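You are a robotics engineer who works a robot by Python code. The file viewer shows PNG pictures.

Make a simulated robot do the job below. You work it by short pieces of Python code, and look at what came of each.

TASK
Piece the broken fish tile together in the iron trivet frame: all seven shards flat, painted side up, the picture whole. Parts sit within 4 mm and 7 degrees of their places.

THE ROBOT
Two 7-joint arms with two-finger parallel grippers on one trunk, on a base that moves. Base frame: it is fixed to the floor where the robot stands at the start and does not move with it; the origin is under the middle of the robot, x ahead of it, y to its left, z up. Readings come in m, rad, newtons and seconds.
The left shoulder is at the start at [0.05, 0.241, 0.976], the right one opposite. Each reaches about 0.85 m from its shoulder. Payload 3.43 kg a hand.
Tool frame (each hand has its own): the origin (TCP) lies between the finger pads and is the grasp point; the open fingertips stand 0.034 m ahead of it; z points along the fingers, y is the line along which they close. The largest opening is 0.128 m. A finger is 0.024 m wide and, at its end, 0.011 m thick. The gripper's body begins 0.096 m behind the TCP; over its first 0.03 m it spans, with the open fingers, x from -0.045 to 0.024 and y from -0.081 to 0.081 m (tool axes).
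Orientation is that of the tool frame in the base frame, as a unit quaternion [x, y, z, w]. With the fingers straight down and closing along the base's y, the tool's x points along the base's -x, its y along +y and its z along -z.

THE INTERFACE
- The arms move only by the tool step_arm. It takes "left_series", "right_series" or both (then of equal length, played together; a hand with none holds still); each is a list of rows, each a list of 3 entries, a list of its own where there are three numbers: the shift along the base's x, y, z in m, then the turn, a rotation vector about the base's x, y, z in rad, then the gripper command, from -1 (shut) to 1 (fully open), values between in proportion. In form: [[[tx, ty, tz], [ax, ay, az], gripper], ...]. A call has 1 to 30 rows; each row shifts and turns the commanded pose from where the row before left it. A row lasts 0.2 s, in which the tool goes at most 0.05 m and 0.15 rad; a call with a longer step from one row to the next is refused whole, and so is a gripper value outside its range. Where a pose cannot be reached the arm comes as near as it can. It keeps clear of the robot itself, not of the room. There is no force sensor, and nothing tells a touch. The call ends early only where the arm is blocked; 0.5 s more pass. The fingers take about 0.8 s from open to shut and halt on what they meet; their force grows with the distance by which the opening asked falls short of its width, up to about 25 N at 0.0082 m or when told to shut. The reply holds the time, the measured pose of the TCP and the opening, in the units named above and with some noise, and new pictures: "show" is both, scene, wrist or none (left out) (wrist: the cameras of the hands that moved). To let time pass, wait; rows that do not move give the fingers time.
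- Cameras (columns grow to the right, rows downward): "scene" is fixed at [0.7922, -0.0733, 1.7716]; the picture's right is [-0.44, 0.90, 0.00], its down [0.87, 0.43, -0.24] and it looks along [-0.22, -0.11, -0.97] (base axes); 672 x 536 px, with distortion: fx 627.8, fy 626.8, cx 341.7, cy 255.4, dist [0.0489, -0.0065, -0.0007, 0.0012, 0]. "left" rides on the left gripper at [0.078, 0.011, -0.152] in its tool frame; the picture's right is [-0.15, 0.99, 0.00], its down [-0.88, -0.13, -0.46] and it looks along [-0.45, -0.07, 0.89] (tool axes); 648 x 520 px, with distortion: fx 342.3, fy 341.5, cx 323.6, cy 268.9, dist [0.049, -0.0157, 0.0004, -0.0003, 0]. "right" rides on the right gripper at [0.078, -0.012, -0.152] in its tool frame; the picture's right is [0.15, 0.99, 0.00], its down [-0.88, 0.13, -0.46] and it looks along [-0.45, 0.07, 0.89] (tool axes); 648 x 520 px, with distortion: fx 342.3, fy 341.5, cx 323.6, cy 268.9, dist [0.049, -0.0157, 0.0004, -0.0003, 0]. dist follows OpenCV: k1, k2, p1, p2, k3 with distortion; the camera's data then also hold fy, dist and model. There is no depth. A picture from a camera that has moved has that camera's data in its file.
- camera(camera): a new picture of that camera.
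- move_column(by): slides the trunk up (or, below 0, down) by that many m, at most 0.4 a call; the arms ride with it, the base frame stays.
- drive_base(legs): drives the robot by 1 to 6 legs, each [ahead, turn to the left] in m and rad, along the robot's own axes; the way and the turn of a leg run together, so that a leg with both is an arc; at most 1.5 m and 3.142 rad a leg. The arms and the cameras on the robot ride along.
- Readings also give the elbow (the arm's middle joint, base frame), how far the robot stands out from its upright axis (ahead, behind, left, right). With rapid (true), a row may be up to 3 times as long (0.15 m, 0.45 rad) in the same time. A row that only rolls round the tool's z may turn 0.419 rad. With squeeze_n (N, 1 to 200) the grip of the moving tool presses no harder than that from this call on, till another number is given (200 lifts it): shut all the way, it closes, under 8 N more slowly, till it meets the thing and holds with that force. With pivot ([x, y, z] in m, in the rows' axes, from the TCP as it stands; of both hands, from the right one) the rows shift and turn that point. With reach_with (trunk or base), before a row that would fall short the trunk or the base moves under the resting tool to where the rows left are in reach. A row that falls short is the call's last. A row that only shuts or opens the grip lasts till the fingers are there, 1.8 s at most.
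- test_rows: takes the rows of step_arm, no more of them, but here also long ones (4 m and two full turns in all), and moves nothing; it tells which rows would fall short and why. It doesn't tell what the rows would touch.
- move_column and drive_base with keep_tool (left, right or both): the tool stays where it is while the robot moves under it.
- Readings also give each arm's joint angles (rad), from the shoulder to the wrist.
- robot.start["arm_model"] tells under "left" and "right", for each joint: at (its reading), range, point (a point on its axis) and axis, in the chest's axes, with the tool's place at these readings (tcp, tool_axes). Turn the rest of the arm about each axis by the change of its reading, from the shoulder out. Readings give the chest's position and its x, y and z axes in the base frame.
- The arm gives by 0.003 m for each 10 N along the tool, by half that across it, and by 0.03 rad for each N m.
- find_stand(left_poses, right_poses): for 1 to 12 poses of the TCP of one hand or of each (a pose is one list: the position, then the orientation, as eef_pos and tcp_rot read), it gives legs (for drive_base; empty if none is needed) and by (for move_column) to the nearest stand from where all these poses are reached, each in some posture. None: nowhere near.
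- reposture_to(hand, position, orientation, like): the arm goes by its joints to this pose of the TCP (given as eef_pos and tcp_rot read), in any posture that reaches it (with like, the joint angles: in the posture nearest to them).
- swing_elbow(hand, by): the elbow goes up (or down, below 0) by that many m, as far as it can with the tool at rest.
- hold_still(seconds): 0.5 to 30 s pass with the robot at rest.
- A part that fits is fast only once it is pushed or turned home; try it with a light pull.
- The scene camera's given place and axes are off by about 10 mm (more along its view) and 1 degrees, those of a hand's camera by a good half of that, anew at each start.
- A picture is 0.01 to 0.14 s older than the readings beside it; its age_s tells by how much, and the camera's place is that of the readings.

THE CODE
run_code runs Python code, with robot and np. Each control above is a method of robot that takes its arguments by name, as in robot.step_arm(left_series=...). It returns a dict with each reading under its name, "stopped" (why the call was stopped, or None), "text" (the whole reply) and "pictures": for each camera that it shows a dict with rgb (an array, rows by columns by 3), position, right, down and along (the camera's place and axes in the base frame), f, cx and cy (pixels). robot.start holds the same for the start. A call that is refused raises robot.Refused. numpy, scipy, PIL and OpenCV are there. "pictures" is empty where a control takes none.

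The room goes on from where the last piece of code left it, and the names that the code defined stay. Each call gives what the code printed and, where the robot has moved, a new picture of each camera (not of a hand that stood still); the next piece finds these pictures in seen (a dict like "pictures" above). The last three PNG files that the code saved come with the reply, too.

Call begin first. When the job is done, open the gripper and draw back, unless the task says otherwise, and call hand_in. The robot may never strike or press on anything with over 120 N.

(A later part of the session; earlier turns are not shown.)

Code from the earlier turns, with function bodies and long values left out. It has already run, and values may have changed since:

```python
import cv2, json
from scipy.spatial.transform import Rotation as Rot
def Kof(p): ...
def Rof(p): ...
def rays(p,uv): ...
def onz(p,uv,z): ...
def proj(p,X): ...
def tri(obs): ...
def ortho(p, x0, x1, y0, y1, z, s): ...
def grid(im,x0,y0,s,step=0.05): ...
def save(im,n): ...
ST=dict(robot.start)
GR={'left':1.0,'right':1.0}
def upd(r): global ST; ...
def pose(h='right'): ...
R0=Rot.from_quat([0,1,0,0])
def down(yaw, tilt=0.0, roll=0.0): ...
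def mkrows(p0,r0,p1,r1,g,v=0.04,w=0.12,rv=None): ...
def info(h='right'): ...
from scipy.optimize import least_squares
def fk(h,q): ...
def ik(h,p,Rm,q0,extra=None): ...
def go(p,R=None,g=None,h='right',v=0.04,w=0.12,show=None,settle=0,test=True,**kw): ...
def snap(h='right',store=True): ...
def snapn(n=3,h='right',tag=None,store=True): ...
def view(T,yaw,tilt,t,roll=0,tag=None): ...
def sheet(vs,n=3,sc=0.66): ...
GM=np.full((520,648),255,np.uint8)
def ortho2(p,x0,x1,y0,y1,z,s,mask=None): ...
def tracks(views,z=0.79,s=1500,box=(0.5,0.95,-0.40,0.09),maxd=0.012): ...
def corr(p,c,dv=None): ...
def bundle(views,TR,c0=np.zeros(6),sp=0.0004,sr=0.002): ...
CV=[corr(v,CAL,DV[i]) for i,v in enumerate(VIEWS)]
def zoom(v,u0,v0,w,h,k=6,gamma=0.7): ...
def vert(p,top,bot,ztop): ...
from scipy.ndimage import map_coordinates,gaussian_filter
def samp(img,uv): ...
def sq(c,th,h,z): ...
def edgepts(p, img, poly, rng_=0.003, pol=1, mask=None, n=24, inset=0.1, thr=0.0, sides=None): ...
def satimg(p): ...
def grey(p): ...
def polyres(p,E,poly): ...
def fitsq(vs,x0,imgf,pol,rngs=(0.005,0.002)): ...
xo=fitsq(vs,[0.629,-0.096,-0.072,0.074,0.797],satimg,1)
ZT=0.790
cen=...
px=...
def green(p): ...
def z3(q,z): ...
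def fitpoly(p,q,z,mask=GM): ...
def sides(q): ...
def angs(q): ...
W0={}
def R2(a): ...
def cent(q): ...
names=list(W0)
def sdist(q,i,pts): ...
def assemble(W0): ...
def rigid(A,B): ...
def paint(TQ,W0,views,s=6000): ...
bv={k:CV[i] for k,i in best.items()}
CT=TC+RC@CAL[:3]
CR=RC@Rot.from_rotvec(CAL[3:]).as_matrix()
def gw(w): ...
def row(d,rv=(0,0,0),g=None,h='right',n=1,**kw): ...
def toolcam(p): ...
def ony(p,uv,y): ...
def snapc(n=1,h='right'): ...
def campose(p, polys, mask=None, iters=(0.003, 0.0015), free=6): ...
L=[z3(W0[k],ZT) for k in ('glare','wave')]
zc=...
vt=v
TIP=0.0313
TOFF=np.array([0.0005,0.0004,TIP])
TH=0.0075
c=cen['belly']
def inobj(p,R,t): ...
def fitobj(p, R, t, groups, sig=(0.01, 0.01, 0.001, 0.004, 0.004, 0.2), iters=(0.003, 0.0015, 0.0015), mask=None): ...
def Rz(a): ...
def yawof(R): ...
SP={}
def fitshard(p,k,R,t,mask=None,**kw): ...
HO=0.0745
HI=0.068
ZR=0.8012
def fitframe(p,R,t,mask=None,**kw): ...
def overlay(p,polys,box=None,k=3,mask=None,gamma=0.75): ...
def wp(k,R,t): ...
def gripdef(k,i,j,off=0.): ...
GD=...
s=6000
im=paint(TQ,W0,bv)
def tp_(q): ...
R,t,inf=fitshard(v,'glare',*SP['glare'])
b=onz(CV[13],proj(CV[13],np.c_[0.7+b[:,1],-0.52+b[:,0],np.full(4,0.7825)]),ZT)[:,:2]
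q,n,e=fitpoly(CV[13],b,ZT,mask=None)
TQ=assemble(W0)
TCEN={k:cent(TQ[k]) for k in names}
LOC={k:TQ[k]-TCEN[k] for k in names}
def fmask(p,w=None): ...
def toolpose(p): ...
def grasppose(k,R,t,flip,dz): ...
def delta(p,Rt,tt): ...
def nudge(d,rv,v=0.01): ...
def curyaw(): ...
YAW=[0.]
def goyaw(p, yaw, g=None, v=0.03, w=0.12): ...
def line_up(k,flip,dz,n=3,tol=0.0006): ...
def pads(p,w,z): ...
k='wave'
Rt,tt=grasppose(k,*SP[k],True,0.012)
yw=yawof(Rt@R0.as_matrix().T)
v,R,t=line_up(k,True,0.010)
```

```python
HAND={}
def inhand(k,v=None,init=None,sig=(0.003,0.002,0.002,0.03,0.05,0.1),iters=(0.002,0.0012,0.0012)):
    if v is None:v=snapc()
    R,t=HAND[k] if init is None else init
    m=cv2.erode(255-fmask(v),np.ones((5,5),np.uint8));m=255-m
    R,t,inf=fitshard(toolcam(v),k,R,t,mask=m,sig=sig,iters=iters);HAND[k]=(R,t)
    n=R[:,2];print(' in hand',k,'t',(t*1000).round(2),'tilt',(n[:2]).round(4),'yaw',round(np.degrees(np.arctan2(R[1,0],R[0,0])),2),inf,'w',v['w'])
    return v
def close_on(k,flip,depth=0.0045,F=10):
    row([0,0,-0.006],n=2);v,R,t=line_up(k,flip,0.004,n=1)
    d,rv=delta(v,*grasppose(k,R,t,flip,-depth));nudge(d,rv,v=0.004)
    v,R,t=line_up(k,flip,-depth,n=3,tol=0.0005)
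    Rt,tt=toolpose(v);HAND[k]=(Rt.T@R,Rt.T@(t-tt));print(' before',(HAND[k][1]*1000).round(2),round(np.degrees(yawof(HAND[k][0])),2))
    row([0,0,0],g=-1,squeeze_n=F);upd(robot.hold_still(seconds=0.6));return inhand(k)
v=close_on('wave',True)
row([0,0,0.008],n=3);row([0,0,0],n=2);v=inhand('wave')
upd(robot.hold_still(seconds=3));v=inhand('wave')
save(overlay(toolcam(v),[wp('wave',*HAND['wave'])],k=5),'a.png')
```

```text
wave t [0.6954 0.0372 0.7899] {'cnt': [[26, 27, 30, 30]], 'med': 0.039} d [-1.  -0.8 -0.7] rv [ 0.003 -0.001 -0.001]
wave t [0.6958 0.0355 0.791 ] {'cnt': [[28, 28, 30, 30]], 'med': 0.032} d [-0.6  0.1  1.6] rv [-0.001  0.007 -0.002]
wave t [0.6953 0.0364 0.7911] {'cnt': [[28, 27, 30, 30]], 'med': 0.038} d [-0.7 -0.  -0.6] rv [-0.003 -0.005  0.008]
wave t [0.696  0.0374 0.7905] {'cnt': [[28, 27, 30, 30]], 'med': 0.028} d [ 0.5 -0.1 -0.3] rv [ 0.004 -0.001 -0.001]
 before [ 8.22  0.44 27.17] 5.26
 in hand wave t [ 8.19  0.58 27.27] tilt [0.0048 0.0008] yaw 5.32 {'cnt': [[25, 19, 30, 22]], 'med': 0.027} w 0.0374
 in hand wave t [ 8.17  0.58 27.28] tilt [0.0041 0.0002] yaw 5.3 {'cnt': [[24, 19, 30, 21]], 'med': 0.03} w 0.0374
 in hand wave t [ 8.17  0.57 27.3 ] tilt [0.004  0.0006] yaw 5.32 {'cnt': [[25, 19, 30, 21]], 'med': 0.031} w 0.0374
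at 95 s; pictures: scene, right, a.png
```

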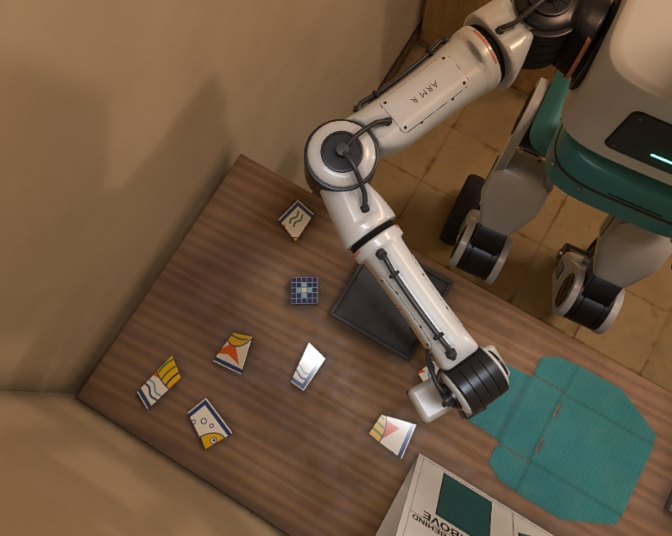

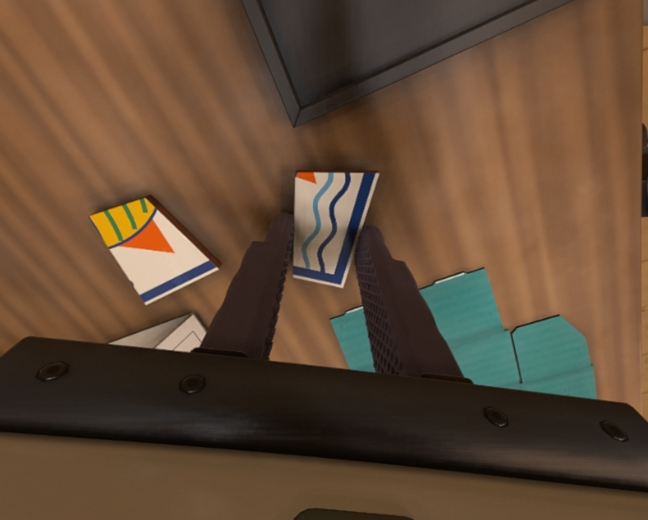

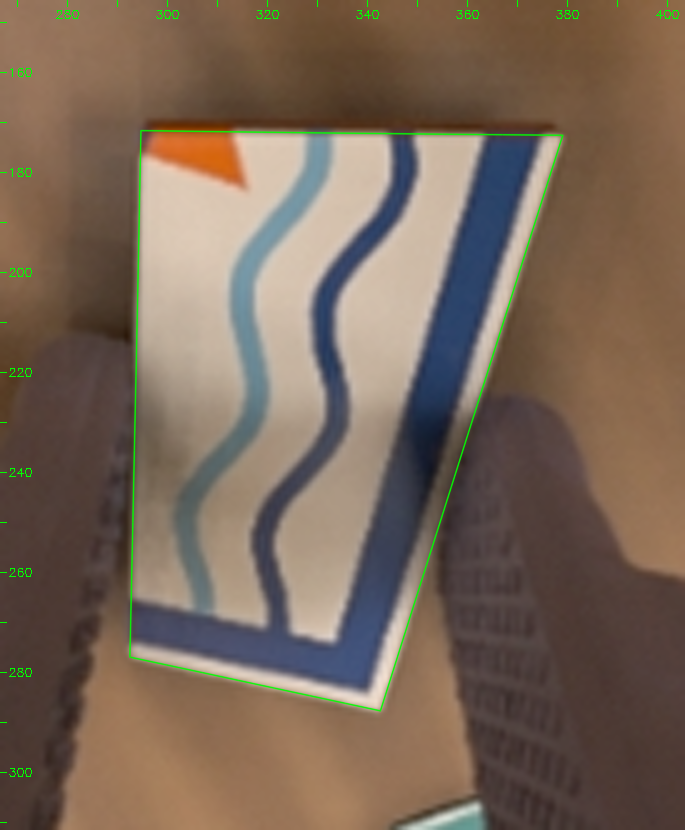

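```python
FP=[Rz(-0.081-np.pi/2),np.array([0.6075,-0.085,ZR])]
ZS=0.0035 # seated shard top above the rim top
OUT={'weed':(-1,1),'tail':(-1,0),'belly':(0,-0.3),'head':(1,1),'glare':(1,-1),'fin':(0,1),'wave':(-1,-1)}
TG={k:TCEN[k]+0.0003*np.array(OUT[k]) for k in names}
def placepose(k,R,t,dz):
    Rh,th=HAND[k]
    Rt=R@Rh.T
    return Rt,t+R@np.r_[TG[k],ZS+dz]-Rt@th
def unwrap(y,ref): return y+2*np.pi*np.round((ref-y)/2/np.pi)
def carry(k,yref,dz=0.015,zc=0.865):
    Rt,tt=placepose(k,*FP,dz);yw=unwrap(yawof(Rt@R0.as_matrix().T),np.radians(yref));print('to',tt.round(4),np.degrees(yw))
    p=pose()[0];goyaw([p[0],p[1],zc],YAW[0],v=0.015);goyaw([tt[0],tt[1],zc],yw,v=0.02,w=0.1);goyaw(tt,yw,v=0.01);row([0,0,0],n=2)
carry('wave',91)
v=snapc();inhand('wave',v)
R,t,inf=fitframe(v,*FP,iters=(0.004,0.002,0.0015));print(t,np.degrees(yawof(R)),R[:,2],inf)
fp=lambda h,z,R,t: sq([0,0],0,h,z)@R.T+t
save(overlay(v,[fp(HO,0,R,t),fp(HI,0,R,t)],k=3),'a.png');info()
```

```text
to [ 0.5621 -0.0411  0.847 ] 90.67608754008188
 in hand wave t [ 8.23  0.56 26.97] tilt [-0.0007  0.001 ] yaw 5.3 {'cnt': [[18, 19, 30, 22]], 'med': 0.04} w 0.0374
[ 0.60761633 -0.08396243  0.8019456 ] -94.85047489308334 [ 6.29289085e-03 -7.64800177e-04  9.99979907e-01] {'cnt': [[4, 2, 25, 21]], 'med': 0.051}
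right t 99.5 p [ 0.5629 -0.041   0.8483] eul [ 9.057e+01 -2.400e-01  8.000e-02] w 0.0374 elbow [0.4398, -0.3209, 1.0996] q [1.58, 1.012, -1.641, 2.241, 1.538, -1.515, -0.36] out [0.416, 0.28, 0.395, 0.553]
at 100 s; pictures: scene, right, a.png
```

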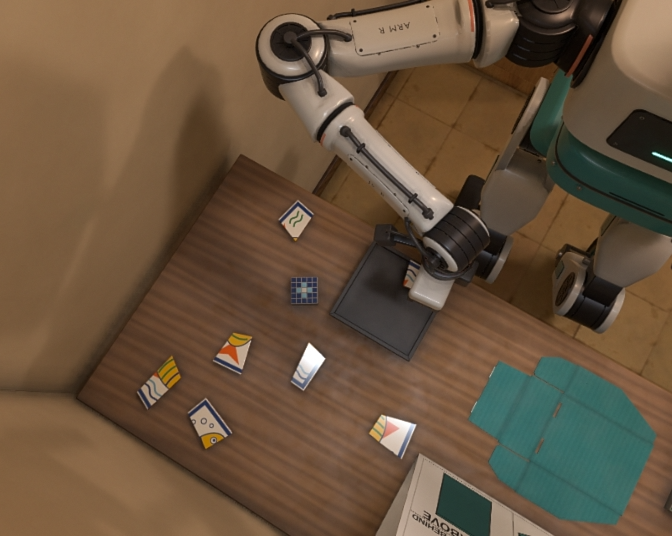

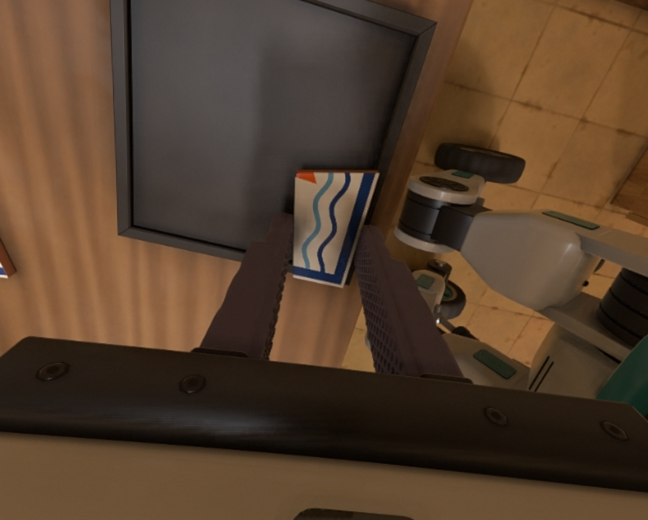

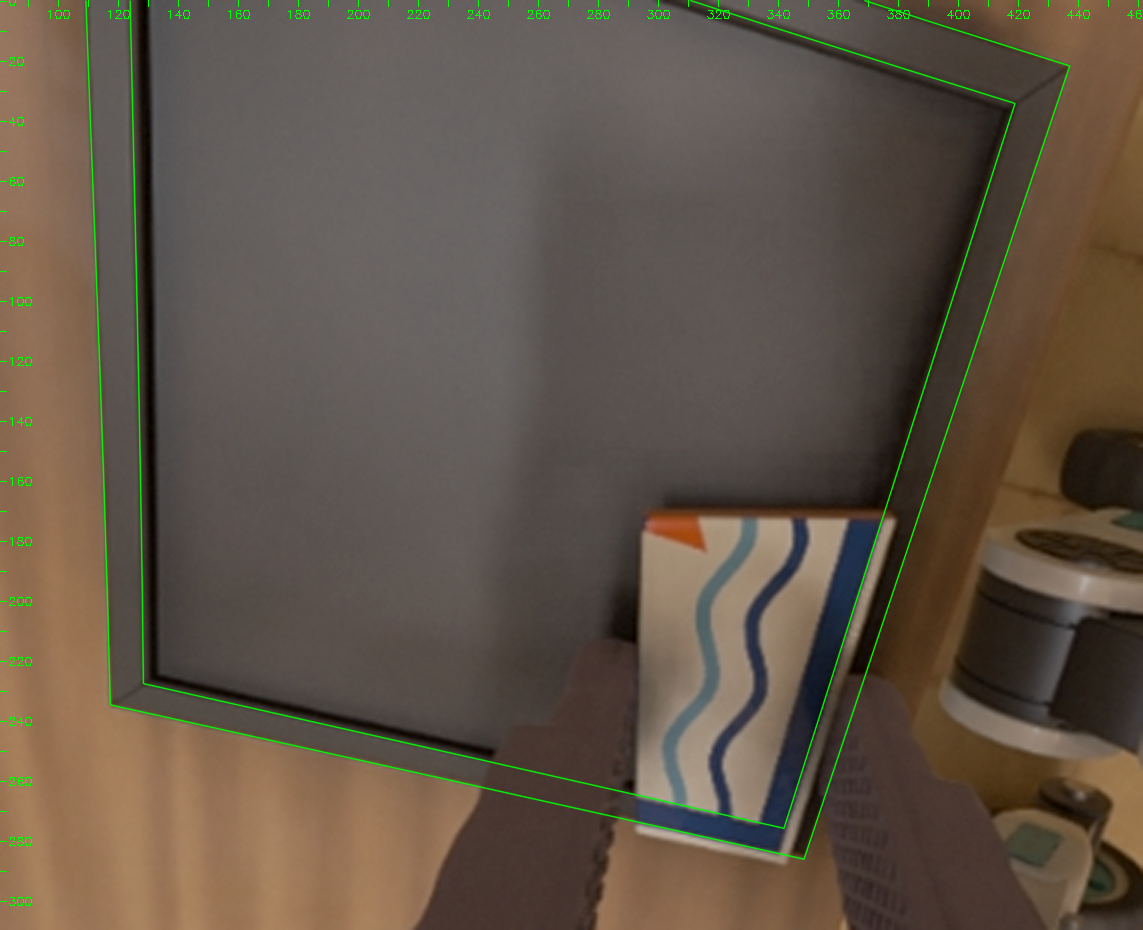

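```python
import matplotlib
```

```text
Traceback (most recent call last):
  File "code31", line 2, in <module>
    import matplotlib
ModuleNotFoundError: No module named 'matplotlib'
at 100 s; pictures: none, as the robot has not moved
```

```python
def shardmask(p,k,m=None):
    if m is None:m=fmask(p)
    R,t=HAND[k];pts=np.r_[z3(LOC[k],0),z3(LOC[k],-TH)]@R.T+t
    s=np.zeros_like(m);cv2.fillConvexPoly(s,cv2.convexHull(np.round(proj(toolcam(p),pts)).astype(np.int32)),255)
    m=m.copy();m[cv2.dilate(s,np.ones((5,5),np.uint8))>0]=0;return m
def fitframe(p,R,t,mask=None,**kw):
    if mask is None: mask=fmask(p)
    c=inobj(p,R,t)['position'];o=sq([0,0],0,HO,0)
    sil=[k for k,dd in enumerate([-c[1],c[0],c[1],-c[0]]) if dd<HO];non=[k for k in range(4) if k not in sil]
    g=[(o,p['rgb'][...,0].astype(float),1,0.4,sil)]
    if non:g.append((o,grey(p),-1,0.5,non,0.002))
    return fitobj(p,R,t,g,mask=mask,**kw)
def rimprof(p,R,t,mask):
    q=inobj(p,R,t);c=q['position'];g=grey(p);ss=np.arange(0.060,0.080,0.0001)
    for k,n in enumerate([(0,-1),(1,0),(0,1),(-1,0)]):
        n=np.array(n,float);tt=np.array([-n[1],n[0]]);pr=[]
        for a in np.linspace(-0.055,0.055,80):
            uv=proj(q,z3(ss[:,None]*n+a*tt,0))
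            if uv.min()<2 or uv[:,0].max()>645 or samp(mask,uv).min()<200: continue
            pr.append(samp(g,uv))
        if len(pr)<8: continue
        pr=np.mean(pr,0);i=pr[:105].argmin();lo=pr[i];fl=pr[max(i-25,0)];rim=pr[105:125].mean()
        a=i
        while a>0 and pr[a]<(lo+fl)/2:a-=1
        b=i
        while b<150 and pr[b]<(lo+rim)/2:b+=1
        tan=(0.068-c[:2]@n)/c[2];print('  side',k,len(pr),'tan %.2f'%tan,'floor edge %.1f top edge %.1f'%(ss[a]*1e3+.05,ss[b]*1e3-.05),'depth %.1f'%((ss[b]-ss[a]-0.0001)*1e3/tan),'levels',round(fl),round(lo),round(rim))
m=shardmask(v,'wave');R,t,inf=fitframe(v,*FP,mask=m,iters=(0.004,0.002,0.0015));print(t,np.degrees(yawof(R)),R[:,2],inf);rimprof(v,R,t,m)
for i in (1,6,7,8,9,11):
    t0=np.array([0.6325,-0.0979,ZR]) if i<9 else FP[1]
    R,t,inf=fitframe(CV[i],FP[0],t0,mask=GM,iters=(0.004,0.002,0.0015));print(i,t,np.degrees(yawof(R)),R[:,2],inf);rimprof(CV[i],R,t,GM)
```

```text
[ 0.60744257 -0.08411391  0.80213636] -94.80295176555727 [2.89578260e-04 8.98507663e-04 9.99999554e-01] {'cnt': [[21, 4, 25, 14]], 'med': 0.059}
  side 0 201 tan 0.19 floor edge 65.3 top edge 68.1 depth 14.5 levels 17 9 29
  side 2 201 tan 0.49 floor edge 65.1 top edge 67.4 depth 4.7 levels 52 4 59
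  side 3 201 tan 0.51 floor edge 65.0 top edge 67.4 depth 4.7 levels 44 5 52
1 [ 0.63266313 -0.09736712  0.80115767] -94.64568463518233 [0.00163016 0.00415499 0.99999004] {'cnt': [[21, 0, 7, 20], [0, 30, 0, 0]], 'med': 0.035}
  side 0 201 tan 0.22 floor edge 65.3 top edge 67.8 depth 11.4 levels 34 16 49
  side 1 201 tan -0.28 floor edge 67.8 top edge 69.1 depth -4.6 levels 61 42 66
  side 2 201 tan 0.39 floor edge 65.4 top edge 67.5 depth 5.4 levels 40 13 47
  side 3 201 tan 0.89 floor edge 63.3 top edge 66.9 depth 4.1 levels 34 4 46
6 [ 0.63224722 -0.09788739  0.80193601] -94.64519444755382 [8.80499590e-04 1.07911869e-03 9.99999030e-01] {'cnt': [[25, 19, 28, 30]], 'med': 0.084}
  side 0 201 tan 0.04 floor edge 66.9 top edge 68.4 depth 34.9 levels 58 30 68
  side 1 201 tan 0.27 floor edge 65.8 top edge 67.8 depth 7.5 levels 41 20 47
  side 2 201 tan 0.54 floor edge 64.8 top edge 67.4 depth 4.8 levels 53 11 60
  side 3 201 tan 0.32 floor edge 65.7 top edge 68.0 depth 7.2 levels 34 11 45
7 [ 0.63234428 -0.09780484  0.80225982] -94.62773324066485 [ 0.00374211 -0.0016373   0.99999166] {'cnt': [[30, 24, 22, 30]], 'med': 0.046}
  side 0 201 tan 0.05 floor edge 66.9 top edge 68.3 depth 28.8 levels 62 31 70
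  side 1 201 tan 0.41 floor edge 65.2 top edge 67.4 depth 5.4 levels 32 14 40
  side 2 201 tan 0.53 floor edge 64.8 top edge 67.3 depth 4.7 levels 41 9 55
  side 3 201 tan 0.17 floor edge 66.4 top edge 68.3 depth 11.0 levels 63 22 72
8 [ 0.63253773 -0.09787601  0.80159205] -94.64991925480045 [1.75308151e-05 2.95862781e-03 9.99995623e-01] {'cnt': [[30, 29, 21, 30]], 'med': 0.064}
  side 0 201 tan 0.17 floor edge 66.5 top edge 68.3 depth 10.8 levels 58 26 66
  side 1 201 tan 0.39 floor edge 65.3 top edge 67.5 depth 5.7 levels 39 14 44
  side 2 201 tan 0.38 floor edge 65.4 top edge 67.6 depth 5.7 levels 64 14 68
  side 3 201 tan 0.16 floor edge 66.4 top edge 68.3 depth 11.6 levels 69 24 78
9 [ 0.60622961 -0.08569536  0.80093911] -94.91988685435872 [-0.00381414 -0.00354104  0.99998646] {'cnt': [[20, 9, 27, 0], [0, 0, 0, 24]], 'med': 0.053}
  side 0 201 tan 0.33 floor edge 65.8 top edge 67.6 depth 5.5 levels 45 14 52
  side 1 201 tan 0.98 floor edge 62.8 top edge 66.6 depth 3.9 levels 35 10 41
  side 2 201 tan 0.31 floor edge 65.6 top edge 67.6 depth 6.4 levels 33 13 40
  side 3 201 tan -0.34 floor edge 67.7 top edge 69.0 depth -3.8 levels 37 29 42
11 [ 0.60545897 -0.08464842  0.80080428] -94.9111597843419 [-0.00114436  0.00129344  0.99999851] {'cnt': [[13, 0, 0, 0], [0, 25, 21, 0]], 'med': 0.038}
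  side 0 201 tan 1.10 floor edge 62.2 top edge 66.7 depth 4.1 levels 28 7 40
  side 1 201 tan -0.19 floor edge 67.7 top edge 69.0 depth -6.7 levels 56 42 59
  side 2 201 tan -0.46 floor edge 67.7 top edge 69.2 depth -3.3 levels 47 41 48
at 100 s; pictures: none, as the robot has not moved
```

```python
def edgepts(p,img,poly,rng_=0.003,pol=1,mask=None,n=24,inset=0.1,thr=0.,sides=None):
    out=[]
    for k in range(len(poly)):
        if sides is not None and k not in sides: continue
        a,b=poly[k],poly[(k+1)%len(poly)];t=(b-a)/np.linalg.norm(b-a);nn=np.cross(t,[0,0,1.])
        ss=np.linspace(-rng_,rng_,41)
        for f in np.linspace(inset,1-inset,n):
            c=a+(b-a)*f;uv=proj(p,c+ss[:,None]*nn)
            if uv.min()<2 or uv[:,0].max()>img.shape[1]-3 or uv[:,1].max()>img.shape[0]-3: continue
            if mask is not None and samp(mask,uv).min()<200: continue
            pr=samp(img,uv)
            if pol==0: pr=gaussian_filter(pr,1.5);g=min(pr[:8].max(),pr[-8:].max())-pr
            else: g=pol*np.gradient(gaussian_filter(pr,1.5))
            i=g.argmax()
            if i<3 or i>37 or g[i]<thr: continue
            lo=i
            while lo>0 and g[lo-1]>0.5*g[i]:lo-=1
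            hi=i
            while hi<40 and g[hi+1]>0.5*g[i]:hi+=1
            w=g[lo:hi+1]-0.5*g[i];s0=(ss[lo:hi+1]*w).sum()/w.sum()
            out.append((k,proj(p,c+s0*nn)[0],g[i]))
    return out
red=lambda p:p['rgb'][...,0].astype(float)
vs=[CV[i] for i in (5,6,7,8)]
xo2=fitsq(vs,xo,red,1,(0.002,0.0015))
xv=fitsq(vs+[CV[0],CV[2]],[xo[0],xo[1],xo[2],0.0677,xo[4]-0.003],grey,0,(0.0025,0.0025))
```

```text
[ 0.6326 -0.098  -0.0804  0.0751  0.8002] 358 0.00014
[ 0.6323 -0.0977 -0.081   0.0675  0.7987] 514 0.00014
at 100 s; pictures: none, as the robot has not moved
```

```python
HO=0.0749;ZR=0.8008;HV=0.0675;ZV=-0.0021;ZS=0.0034
FP[1][2]=ZR
TG={k:TCEN[k].copy() for k in names}
PLACED={}
def placedmask(p,R,t,m):
    m=m.copy();q=inobj(p,R,t)
    for k,(Rk,tk) in PLACED.items():
        pts=np.r_[z3(LOC[k],0),z3(LOC[k],-TH)]@Rk.T+tk;s=np.zeros_like(m)
        cv2.fillConvexPoly(s,cv2.convexHull(np.round(proj(q,pts)).astype(np.int32)),255);m[s>0]=0
    return m
def fitframe(p,R,t,mask=None,useplaced=True,sig=(0.01,0.01,0.001,0.002,0.002,0.05),**kw):
    if mask is None: mask=fmask(p)
    c=inobj(p,R,t)['position'];o=sq([0,0],0,HO,0);dd=[-c[1],c[0],c[1],-c[0]]
    sil=[k for k in range(4) if dd[k]<HO];non=[k for k in range(4) if k not in sil]
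    val=[k for k in range(4) if (HV-dd[k])/c[2]>0.15]
    m2=placedmask(p,R,t,mask)
    def blank(img,m): return img
    g=[(o,red(p),1,0.4,sil,0.004,m2)]
    if non:g.append((o,grey(p),-1,0.5,non,0.002,m2))
    if val:g.append((sq([0,0],0,HV,ZV),grey(p),0,6,val,0.0025,m2))
    if useplaced:
        for k,(Rk,tk) in PLACED.items(): g.append((wp(k,Rk,tk),green(p),-1,1.5,None,0.0012,mask))
    return fitobj(p,R,t,g,sig=sig,**kw)
def fitobj(p,R,t,groups,sig=(0.01,0.01,0.001,0.004,0.004,0.2),iters=(0.003,0.0015,0.0015),mask=None):
    d=np.zeros(6);sig=np.array(sig)
    def po(d): return Rot.from_rotvec(d[3:]).as_matrix()@R,t+d[:3]
    for it,rg_ in enumerate(iters):
        q=inobj(p,*po(d));Es=[]
        for g in groups:
            r_=rg_ if len(g)<6 else (g[5] if g[2]==0 else min(rg_,g[5]))
            if len(g)>5 and g[5]<0.002 and rg_>0.0025: Es.append([]);continue
            Es.append(edgepts(q,g[1],g[0],r_,g[2],g[6] if len(g)>6 else mask,n=30,inset=0.06,thr=g[3],sides=g[4]))
        sc=0.00012 if it else 0.0003
        def f(d):
            q=inobj(p,*po(d));r=np.concatenate([polyres(q,E,g[0]) for E,g in zip(Es,groups)])/sc
            return np.r_[np.sign(r)*np.sqrt(np.log1p(r*r))*0.7,d/sig]
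        s=least_squares(f,d,x_scale=0.001,max_nfev=40);d=s.x
    q=inobj(p,*po(d));res=[polyres(q,E,g[0]) for E,g in zip(Es,groups)]
    cnt=[np.bincount([e[0] for e,r_ in zip(E,r) if abs(r_)<0.0003],minlength=4).tolist() for E,r in zip(Es,res)]
    return (*po(d),dict(cnt=cnt,med=round(float(np.median(np.abs(np.concatenate(res))))*1000,3)))
def state(k,v=None):
    if v is None:v=snapc()
    inhand(k,v);m=shardmask(v,k)
    R,t,inf=fitframe(v,*FP,mask=m,iters=(0.004,0.002,0.0015,0.0015))
    FP[0]=Rz(yawof(R));FP[1]=np.r_[t[:2],ZR]
    Rt,tt=toolpose(v);Rh,th=HAND[k];Rs=R.T@Rt@Rh;ts=R.T@(Rt@th+tt-t)
    top=wp(k,Rs,ts);err=top[:,:2]-(LOC[k]+TG[k])
    tips=(np.array([[x,s*(v['w']/2+y),0] for s in(-1,1) for x in(-.012,.012) for y in (0,.011)])+TOFF)@Rt.T+tt;tips=(tips-t)@R
    print(' frame',t.round(4),round(np.degrees(yawof(R)),2),inf)
    print(' err mm',((ts[:2]-TG[k])*1000).round(2),'deg',round(np.degrees(yawof(Rs)),2),'corner max',(np.abs(err).max()*1000).round(2),'above seat',((top[:,2]-ZS)*1000).round(1),'tips above rim',(np.array([tips[:4,2].min(),tips[4:,2].min()])*1000).round(1))
    return v,R,t,np.abs(err).max(),ts[2]-ZS
def servo(k,dz,n=4,tol=0.0004,gain=1.):
    for i in range(n):
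        v,R,t,e,h=state(k)
        if (e<tol and abs(h-dz)<0.0006) or i==n-1: break
        d,rv=delta(v,*placepose(k,R,t,dz));nudge(d*gain,rv*gain,v=0.004)
    return v,R,t
def showplace(k,v,R,t,n='a.png',kk=4):
    po=[fp(HO,0,R,t),fp(HV,ZV,R,t),wp(k,R,t+R@np.r_[TG[k],ZS])]
    save(overlay(v,po,(150,60,350,290),k=kk),n)
v,R,t=servo('wave',0.0065,n=5);showplace('wave',v,R,t)
```

```text
in hand wave t [ 8.24  0.56 26.92] tilt [-0.0014  0.0013] yaw 5.3 {'cnt': [[18, 19, 30, 22]], 'med': 0.04} w 0.0374
 frame [ 0.6076 -0.084   0.801 ] -94.78 {'cnt': [[21, 4, 25, 14], [4, 6, 26, 15]], 'med': 0.069}
 err mm [-0.21 -0.32] deg 0.22 corner max 0.46 above seat [16.1 16.2 16.4 16.4] tips above rim [15.2 15.2]
 in hand wave t [ 8.2   0.58 27.02] tilt [0.003  0.0025] yaw 5.32 {'cnt': [[24, 21, 30, 22]], 'med': 0.034} w 0.0374
 frame [ 0.6085 -0.0845  0.8015] -94.8 {'cnt': [[20, 2, 24, 14], [7, 6, 26, 15]], 'med': 0.059}
 err mm [-0.59  0.2 ] deg 0.2 corner max 0.67 above seat [7.  7.2 7.2 7.1] tips above rim [6.2 6.2]
 in hand wave t [ 8.21  0.57 27.02] tilt [0.0032 0.0006] yaw 5.32 {'cnt': [[24, 20, 30, 22]], 'med': 0.031} w 0.0374
 frame [ 0.6077 -0.0847  0.801 ] -94.91 {'cnt': [[20, 3, 25, 14], [10, 6, 26, 14]], 'med': 0.065}
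 err mm [0.3  0.55] deg -0.3 corner max 0.74 above seat [7.  6.6 6.4 6.7] tips above rim [5.4 5.8]
 in hand wave t [ 8.2   0.58 27.03] tilt [0.0035 0.0017] yaw 5.31 {'cnt': [[24, 21, 30, 22]], 'med': 0.03} w 0.0374
 frame [ 0.6069 -0.0849  0.801 ] -94.9 {'cnt': [[21, 2, 24, 14], [7, 6, 26, 15]], 'med': 0.063}
 err mm [-0.72  0.15] deg 0.19 corner max 0.81 above seat [6.4 6.5 6.6 6.5] tips above rim [5.6 5.6]
 in hand wave t [ 8.21  0.57 27.03] tilt [0.0033 0.001 ] yaw 5.33 {'cnt': [[24, 20, 30, 22]], 'med': 0.033} w 0.0374
 frame [ 0.6079 -0.0846  0.8003] -94.87 {'cnt': [[20, 3, 24, 22], [8, 6, 26, 14]], 'med': 0.066}
 err mm [ 0.59 -0.11] deg 0.13 corner max 0.64 above seat [5.2 5.3 5.3 5.2] tips above rim [4.4 4.3]
at 103 s; pictures: scene, right, a.png
```

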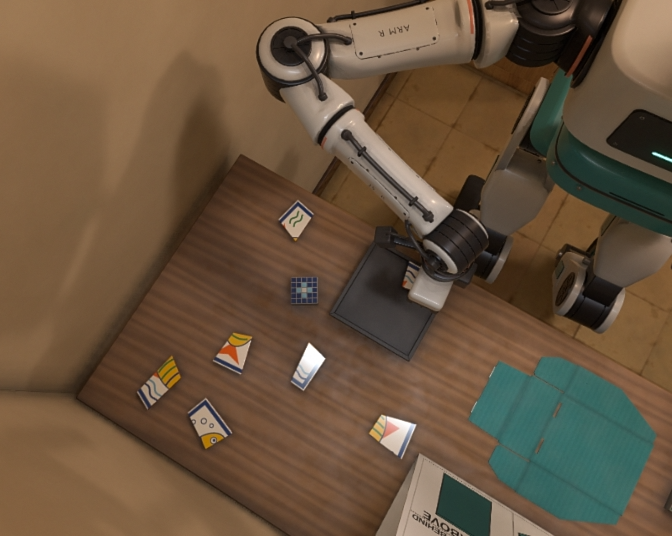

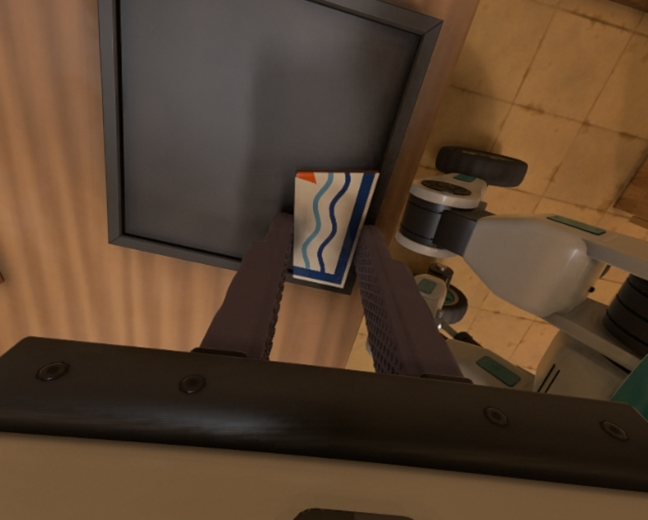

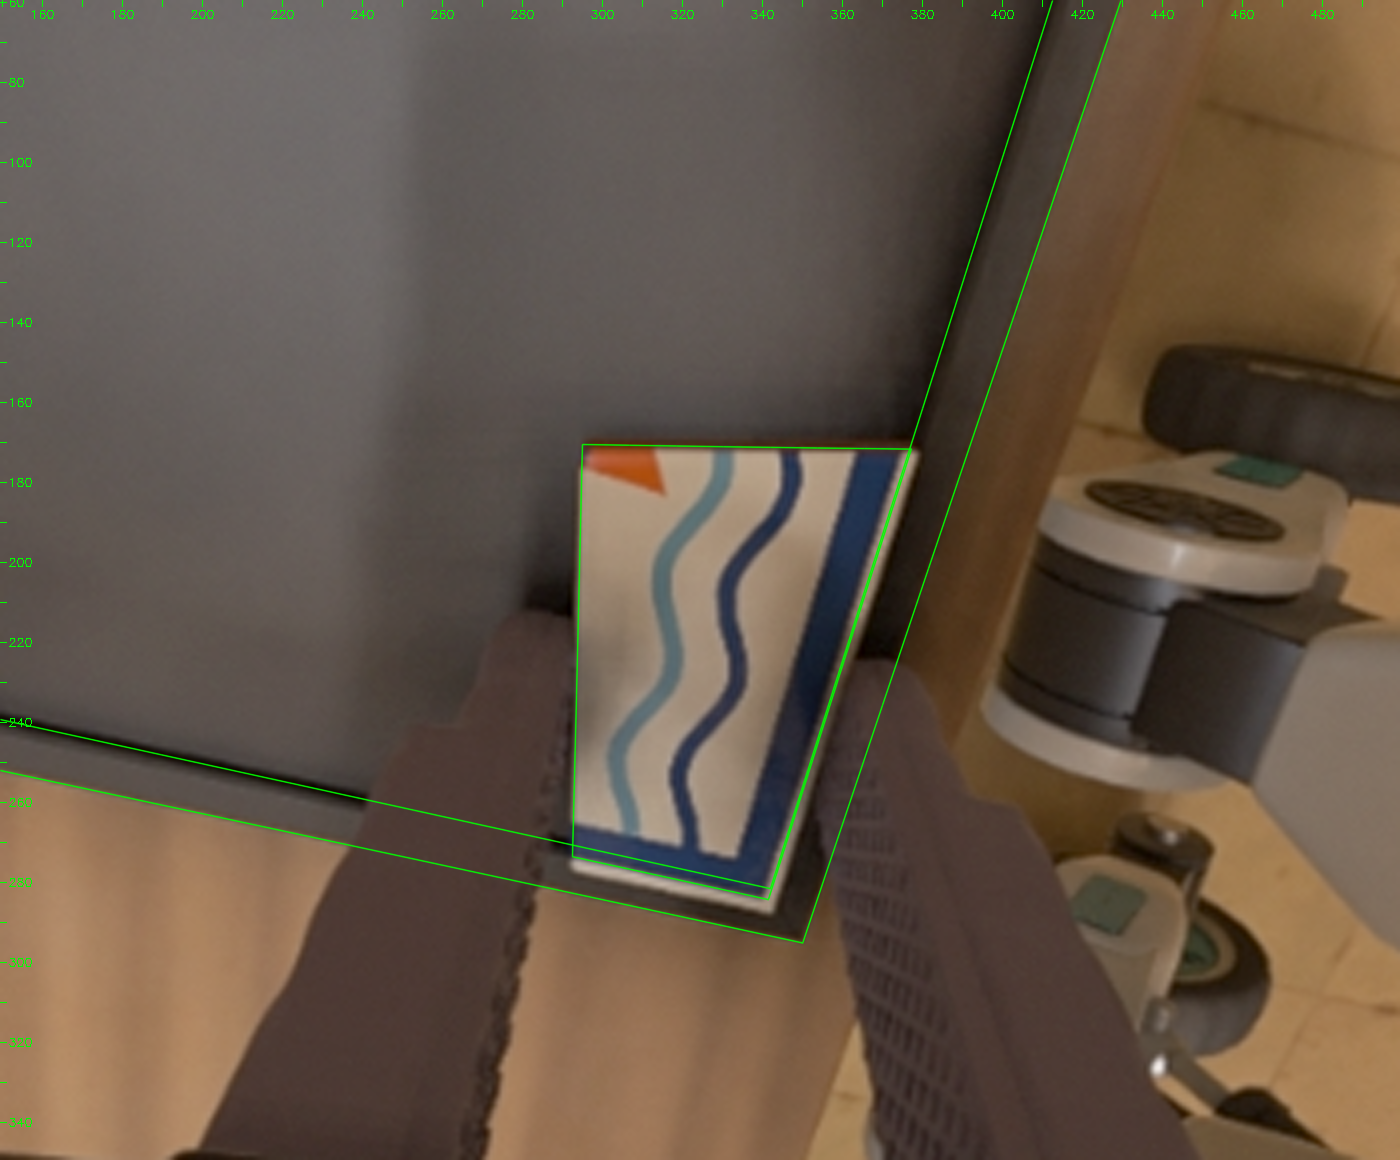

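```python
nudge([0,0,-0.002],[0,0,0]);v,R,t,e,h=state('wave')
nudge([0,0,-(h-0.0016)],[0,0,0]);v,R,t=servo('wave',0.0016,n=4,gain=0.5,tol=0.0005);showplace('wave',v,R,t)
```

```text
in hand wave t [ 8.24  0.57 26.97] tilt [0.0023 0.0006] yaw 5.33 {'cnt': [[24, 20, 30, 22]], 'med': 0.023} w 0.0374
 frame [ 0.6084 -0.085   0.8009] -94.85 {'cnt': [[20, 3, 24, 22], [7, 7, 26, 14]], 'med': 0.072}
 err mm [0.49 0.36] deg 0.16 corner max 0.54 above seat [3.9 3.9 3.9 3.8] tips above rim [2.9 2.9]
 in hand wave t [ 8.24  0.57 26.96] tilt [0.0024 0.0014] yaw 5.33 {'cnt': [[24, 20, 30, 22]], 'med': 0.03} w 0.0374
 frame [ 0.6072 -0.0852  0.8008] -94.89 {'cnt': [[20, 3, 24, 22], [8, 7, 26, 14]], 'med': 0.056}
 err mm [0.5  0.37] deg 0.19 corner max 0.56 above seat [3.5 3.5 3.6 3.6] tips above rim [2.6 2.6]
 in hand wave t [ 8.24  0.57 26.95] tilt [0.0021 0.0003] yaw 5.31 {'cnt': [[24, 20, 30, 22]], 'med': 0.031} w 0.0374
 frame [ 0.6072 -0.0852  0.8008] -94.88 {'cnt': [[20, 2, 24, 22], [5, 8, 26, 14]], 'med': 0.072}
 err mm [0.6  0.33] deg -0.15 corner max 0.67 above seat [3.5 3.4 3.4 3.5] tips above rim [2.3 2.6]
 in hand wave t [ 8.23  0.58 27.01] tilt [0.0032 0.0008] yaw 5.32 {'cnt': [[24, 20, 30, 22]], 'med': 0.032} w 0.0374
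 frame [ 0.6078 -0.0854  0.8014] -94.8 {'cnt': [[20, 2, 24, 22], [5, 8, 26, 14]], 'med': 0.064}
 err mm [0.62 0.26] deg -0.19 corner max 0.7 above seat [3.3 3.3 3.3 3.4] tips above rim [2.3 2.5]
 in hand wave t [ 8.24  0.58 26.95] tilt [0.0019 0.0004] yaw 5.31 {'cnt': [[24, 20, 30, 22]], 'med': 0.029} w 0.0374
 frame [ 0.6077 -0.0854  0.8011] -94.83 {'cnt': [[20, 2, 24, 22], [4, 7, 26, 14]], 'med': 0.08}
 err mm [0.58 0.31] deg -0.13 corner max 0.64 above seat [3.6 3.5 3.6 3.6] tips above rim [2.6 2.6]
at 106 s; pictures: scene, a.png
```

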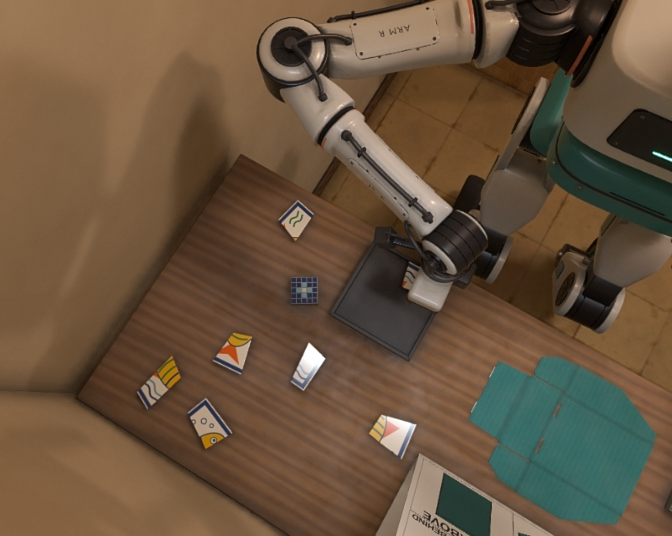

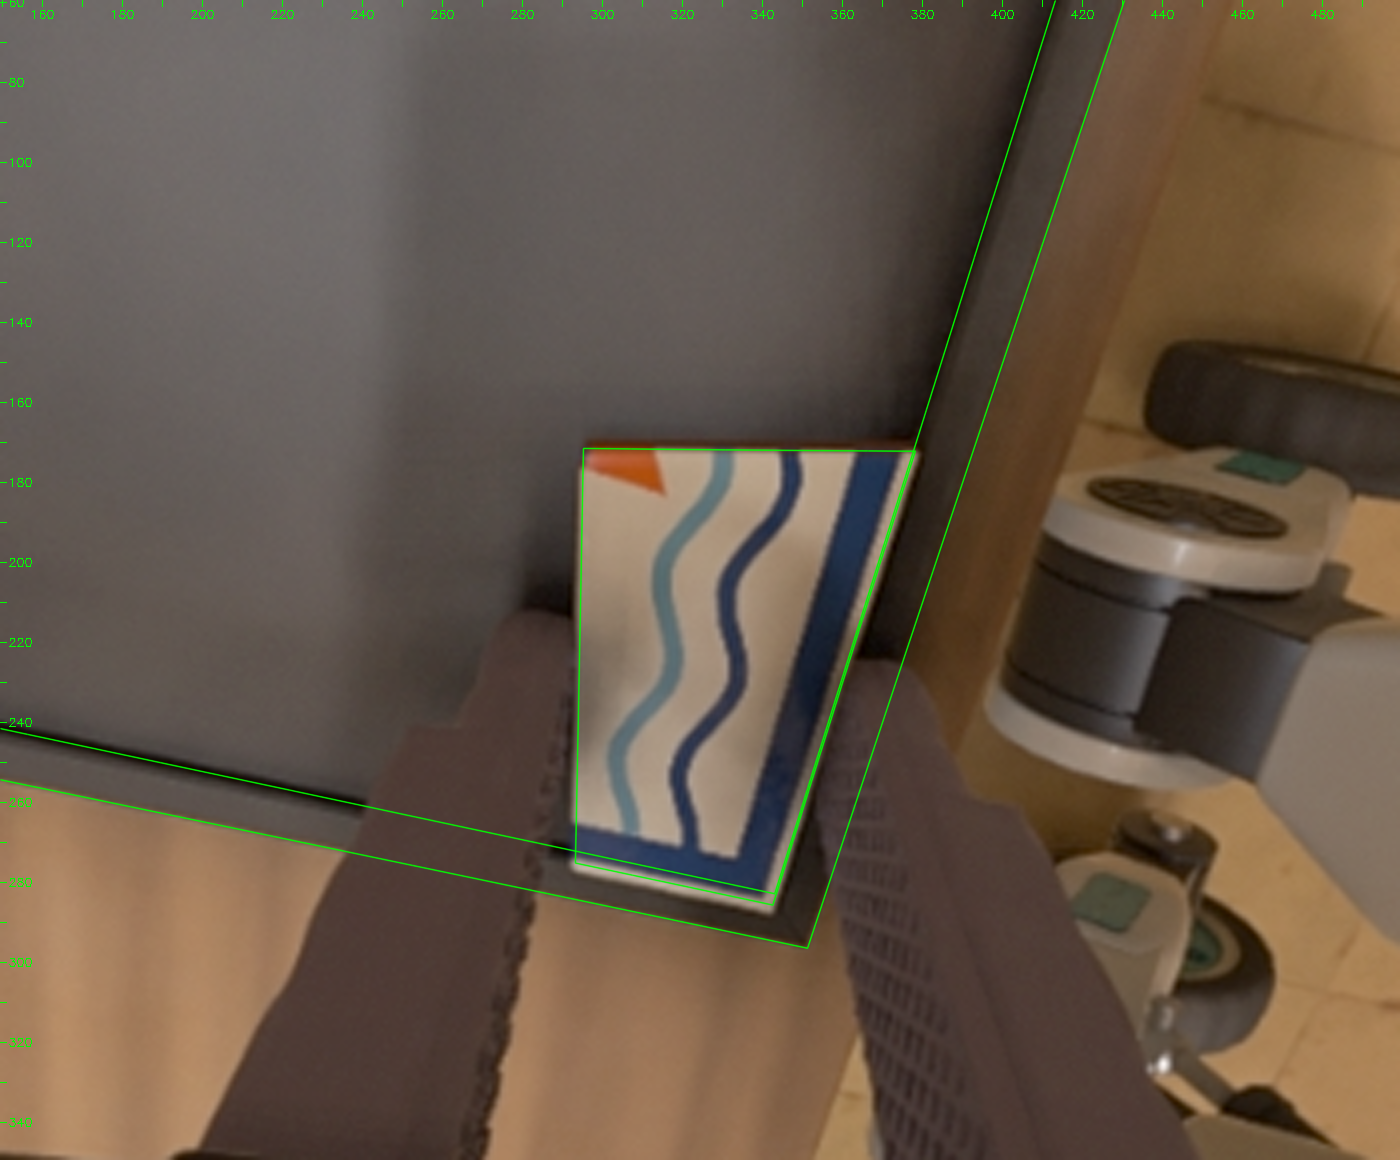

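```python
print(pose()[0])
nudge([0,0,0.004],[0,0,0]);v,R,t,e,h=state('wave');print(pose()[0])
nudge([0,0,0.003],[0,0,0]);v,R,t,e,h=state('wave');print(pose()[0])
TG['wave']=TCEN['wave']+0.0025
v,R,t=servo('wave',0.006,n=2)
for i in range(5):
    nudge([0,0,-0.001],[0,0,0]);v,R,t,e,h=state('wave');print(i,pose()[0])
```

```text
[ 0.5637 -0.0421  0.8337]
 in hand wave t [ 8.24  0.57 26.97] tilt [0.0021 0.0011] yaw 5.31 {'cnt': [[24, 19, 30, 22]], 'med': 0.028} w 0.0374
 frame [ 0.6072 -0.084   0.8012] -94.89 {'cnt': [[20, 2, 24, 22], [2, 7, 26, 14]], 'med': 0.07}
 err mm [0.57 0.28] deg -0.11 corner max 0.62 above seat [3.5 3.6 3.7 3.6] tips above rim [2.7 2.6]
[ 0.5636 -0.0421  0.8337]
 in hand wave t [ 8.22  0.57 27.02] tilt [0.0026 0.0002] yaw 5.32 {'cnt': [[24, 19, 30, 22]], 'med': 0.026} w 0.0374
 frame [ 0.6074 -0.0836  0.8011] -94.96 {'cnt': [[20, 2, 24, 14], [6, 6, 26, 15]], 'med': 0.074}
 err mm [-0.32 -0.41] deg -0.19 corner max 0.53 above seat [4.6 4.8 5.1 5.1] tips above rim [4.1 3.9]
[ 0.5619 -0.041   0.8367]
 in hand wave t [ 8.21  0.57 27.05] tilt [0.0032 0.0008] yaw 5.33 {'cnt': [[24, 20, 30, 22]], 'med': 0.026} w 0.0374
 frame [ 0.6074 -0.0836  0.8011] -94.95 {'cnt': [[20, 2, 24, 14], [7, 6, 26, 15]], 'med': 0.073}
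 err mm [-2.84 -2.92] deg -0.2 corner max 3.04 above seat [4.6 4.8 5.1 5. ] tips above rim [4.1 3.9]
 in hand wave t [ 8.18  0.56 27.14] tilt [0.0036 0.0018] yaw 5.33 {'cnt': [[24, 19, 30, 22]], 'med': 0.034} w 0.0374
 frame [ 0.6086 -0.0837  0.8008] -94.88 {'cnt': [[20, 6, 25, 21], [10, 8, 27, 14]], 'med': 0.064}
 err mm [-0.07  0.17] deg 0.31 corner max 0.37 above seat [6.3 6.3 5.9 5.8] tips above rim [5.1 5.1]
 in hand wave t [ 8.22  0.56 27.04] tilt [0.0015 0.0001] yaw 5.33 {'cnt': [[24, 19, 30, 22]], 'med': 0.035} w 0.0374
 frame [ 0.6082 -0.0848  0.8013] -94.91 {'cnt': [[20, 6, 25, 21], [11, 7, 27, 14]], 'med': 0.059}
 err mm [0.11 0.18] deg 0.32 corner max 0.38 above seat [5.3 5.2 4.7 4.7] tips above rim [3.9 4. ]
0 [ 0.5639 -0.0437  0.8359]
 in hand wave t [ 8.2   0.57 27.12] tilt [0.0049 0.0019] yaw 5.31 {'cnt': [[24, 19, 30, 22]], 'med': 0.035} w 0.0374
 frame [ 0.6086 -0.0868  0.8008] -94.93 {'cnt': [[20, 6, 25, 22], [11, 8, 27, 14]], 'med': 0.064}
 err mm [ 0.54 -0.75] deg 0.36 corner max 0.97 above seat [3.8 3.9 3.5 3.5] tips above rim [2.7 2.7]
1 [ 0.5642 -0.0454  0.8345]
 in hand wave t [ 8.19  0.56 27.14] tilt [0.0054 0.0028] yaw 5.34 {'cnt': [[24, 19, 30, 22]], 'med': 0.032} w 0.0374
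 frame [ 0.6086 -0.0869  0.8008] -94.93 {'cnt': [[19, 6, 25, 21], [9, 7, 27, 14]], 'med': 0.054}
 err mm [ 0.62 -0.7 ] deg 0.34 corner max 0.91 above seat [3.6 3.6 3.3 3.3] tips above rim [2.5 2.5]
2 [ 0.5643 -0.0455  0.8343]
 in hand wave t [ 8.2   0.56 27.12] tilt [0.0053 0.002 ] yaw 5.33 {'cnt': [[24, 19, 30, 22]], 'med': 0.028} w 0.0374
 frame [ 0.6078 -0.0851  0.8006] -94.89 {'cnt': [[19, 6, 25, 21], [11, 7, 26, 14]], 'med': 0.061}
 err mm [ 0.65 -0.66] deg 0.35 corner max 0.87 above seat [3.5 3.5 3.3 3.4] tips above rim [2.4 2.6]
3 [ 0.5643 -0.0455  0.8342]
 in hand wave t [ 8.19  0.57 27.13] tilt [0.0053 0.0021] yaw 5.32 {'cnt': [[24, 19, 30, 22]], 'med': 0.032} w 0.0374
 frame [ 0.6078 -0.085   0.8006] -94.89 {'cnt': [[19, 6, 25, 22], [10, 7, 26, 14]], 'med': 0.064}
 err mm [ 0.65 -0.64] deg 0.38 corner max 0.87 above seat [3.5 3.4 3.3 3.4] tips above rim [2.4 2.6]
4 [ 0.5644 -0.0455  0.8342]
at 112 s; pictures: scene
```

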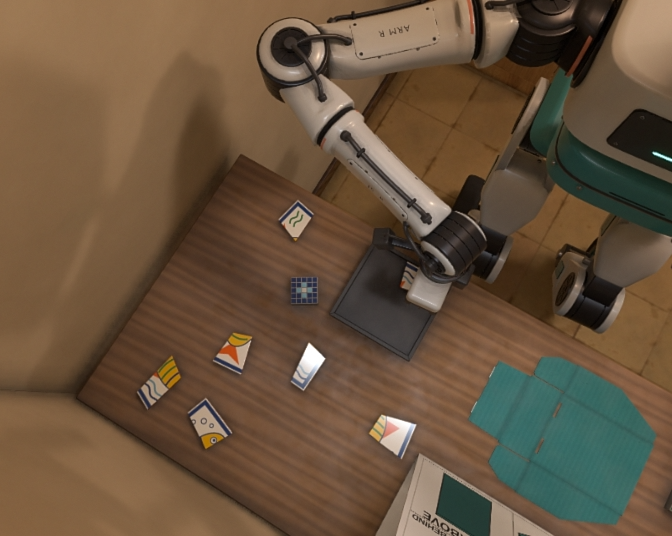

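```python
TIP=0.034;TOFF=np.array([0.0005,0.0004,TIP]);TH=0.010;ZS=0.006
TG['wave']=TCEN['wave'].copy()
nudge([0,0,0.0045],[0,0,0]);v,R,t,e,h=state('wave')
v,R,t=servo('wave',0.002,n=6,gain=0.6,tol=0.00045)
```

```text
in hand wave t [ 8.19  0.56 27.12] tilt [0.0044 0.0022] yaw 5.32 {'cnt': [[24, 19, 30, 22]], 'med': 0.035} w 0.0374
 frame [ 0.6069 -0.084   0.8008] -94.91 {'cnt': [[19, 7, 25, 21], [9, 7, 27, 14]], 'med': 0.066}
 err mm [4.05 2.14] deg 0.34 corner max 4.16 above seat [2.9 3.  2.6 2.6] tips above rim [1.7 1.7]
 in hand wave t [ 8.18  0.57 27.12] tilt [0.0042 0.0027] yaw 5.32 {'cnt': [[24, 19, 30, 22]], 'med': 0.034} w 0.0374
 frame [ 0.6069 -0.084   0.8008] -94.91 {'cnt': [[19, 7, 25, 21], [10, 6, 27, 14]], 'med': 0.069}
 err mm [4.05 2.13] deg 0.35 corner max 4.16 above seat [3.  3.  2.7 2.6] tips above rim [1.7 1.7]
 in hand wave t [ 8.23  0.58 26.98] tilt [0.0011 0.0001] yaw 5.31 {'cnt': [[24, 20, 30, 22]], 'med': 0.034} w 0.0374
 frame [ 0.6083 -0.0838  0.8008] -94.93 {'cnt': [[20, 4, 25, 22], [8, 7, 26, 14]], 'med': 0.07}
 err mm [1.54 0.73] deg -0.12 corner max 1.59 above seat [3.1 2.9 3.  3.1] tips above rim [1.9 2.1]
 in hand wave t [ 8.23  0.57 27.02] tilt [0.0021 0.    ] yaw 5.31 {'cnt': [[24, 20, 30, 22]], 'med': 0.026} w 0.0374
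 frame [ 0.6075 -0.085   0.8018] -94.88 {'cnt': [[20, 2, 24, 16], [6, 7, 26, 15]], 'med': 0.064}
 err mm [-0.18 -0.31] deg -0.15 corner max 0.4 above seat [2.  1.7 1.8 2. ] tips above rim [0.7 1. ]
at 114 s; pictures: scene, right
```

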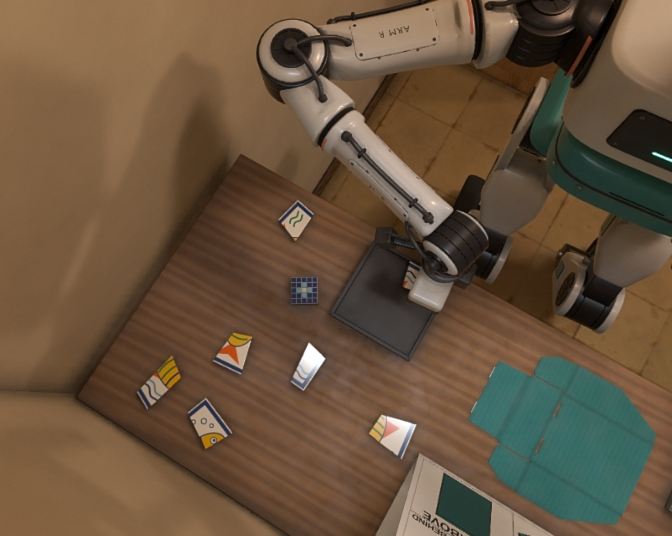

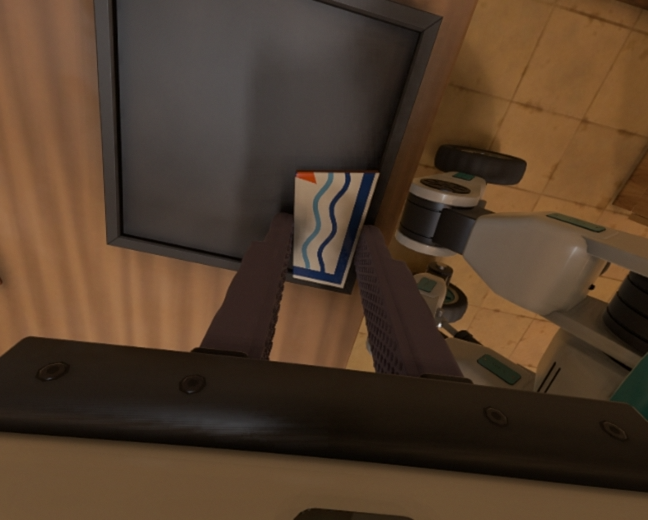

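```python
def measure(k,v,R,t,init=None,m=None,sig=(0.002,0.002,0.003,0.05,0.05,0.05),iters=(0.002,0.0012,0.0012)):
    if init is None:init=PLACED.get(k,(np.eye(3),np.r_[TG[k],ZS]))
    Rs,ts,inf=fitshard(inobj(v,R,t),k,*init,mask=m,sig=sig,iters=iters)
    print('  seated',k,'err mm',((ts[:2]-TCEN[k])*1000).round(2),'deg',round(np.degrees(yawof(Rs)),2),'top z',(wp(k,Rs,ts)[:,2]*1000).round(1),inf)
    return Rs,ts
def release(k,extra=0.006):
    w=ST['right_gripper_width'];row([0,0,0],g=gw(w+extra));upd(robot.hold_still(seconds=0.8));print('opened',ST['right_gripper_width'])
    nudge([0,0,0.012],[0,0,0],v=0.004);nudge([0,0,0.02],[0,0,0])
def seated(k):
    PLACED[k]=(np.eye(3),np.r_[TG[k],ZS])
    v=snapc();keep=PLACED.pop(k);m=fmask(v);q=inobj(v,*FP);s=np.zeros_like(m)
    cv2.fillConvexPoly(s,cv2.convexHull(np.round(proj(q,np.r_[wp(k,*keep),wp(k,*keep)-[0,0,TH]])).astype(np.int32)),255);m2=m.copy();m2[s>0]=0
    R,t,inf=fitframe(v,*FP,mask=m2,iters=(0.004,0.002,0.0015,0.0015));print('frame',t.round(4),round(np.degrees(yawof(R)),2),inf)
    Rs,ts=measure(k,v,R,t,keep)
    # flat estimate
    Rf,tf=measure(k,v,R,t,(Rz(yawof(Rs)),np.r_[ts[:2],ZS]),sig=(0.002,0.002,0.00005,0.0005,0.0005,0.05));PLACED[k]=(Rz(yawof(Rf)),np.r_[tf[:2],ZS])
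    return v,R,t
release('wave');v,R,t=seated('wave');showplace('wave',v,R,t)
```

```text
opened 0.0446
frame [ 0.6072 -0.0842  0.8011] -94.83 {'cnt': [[27, 8, 26, 22], [8, 5, 27, 14]], 'med': 0.067}
  seated wave err mm [-0.18 -0.13] deg -0.03 top z [6.3 6.5 6.3 6.1] {'cnt': [[26, 29, 30, 30]], 'med': 0.036}
  seated wave err mm [-0.25 -0.14] deg -0.04 top z [6. 6. 6. 6.] {'cnt': [[26, 28, 30, 30]], 'med': 0.038}
at 118 s; pictures: scene, right, a.png
```

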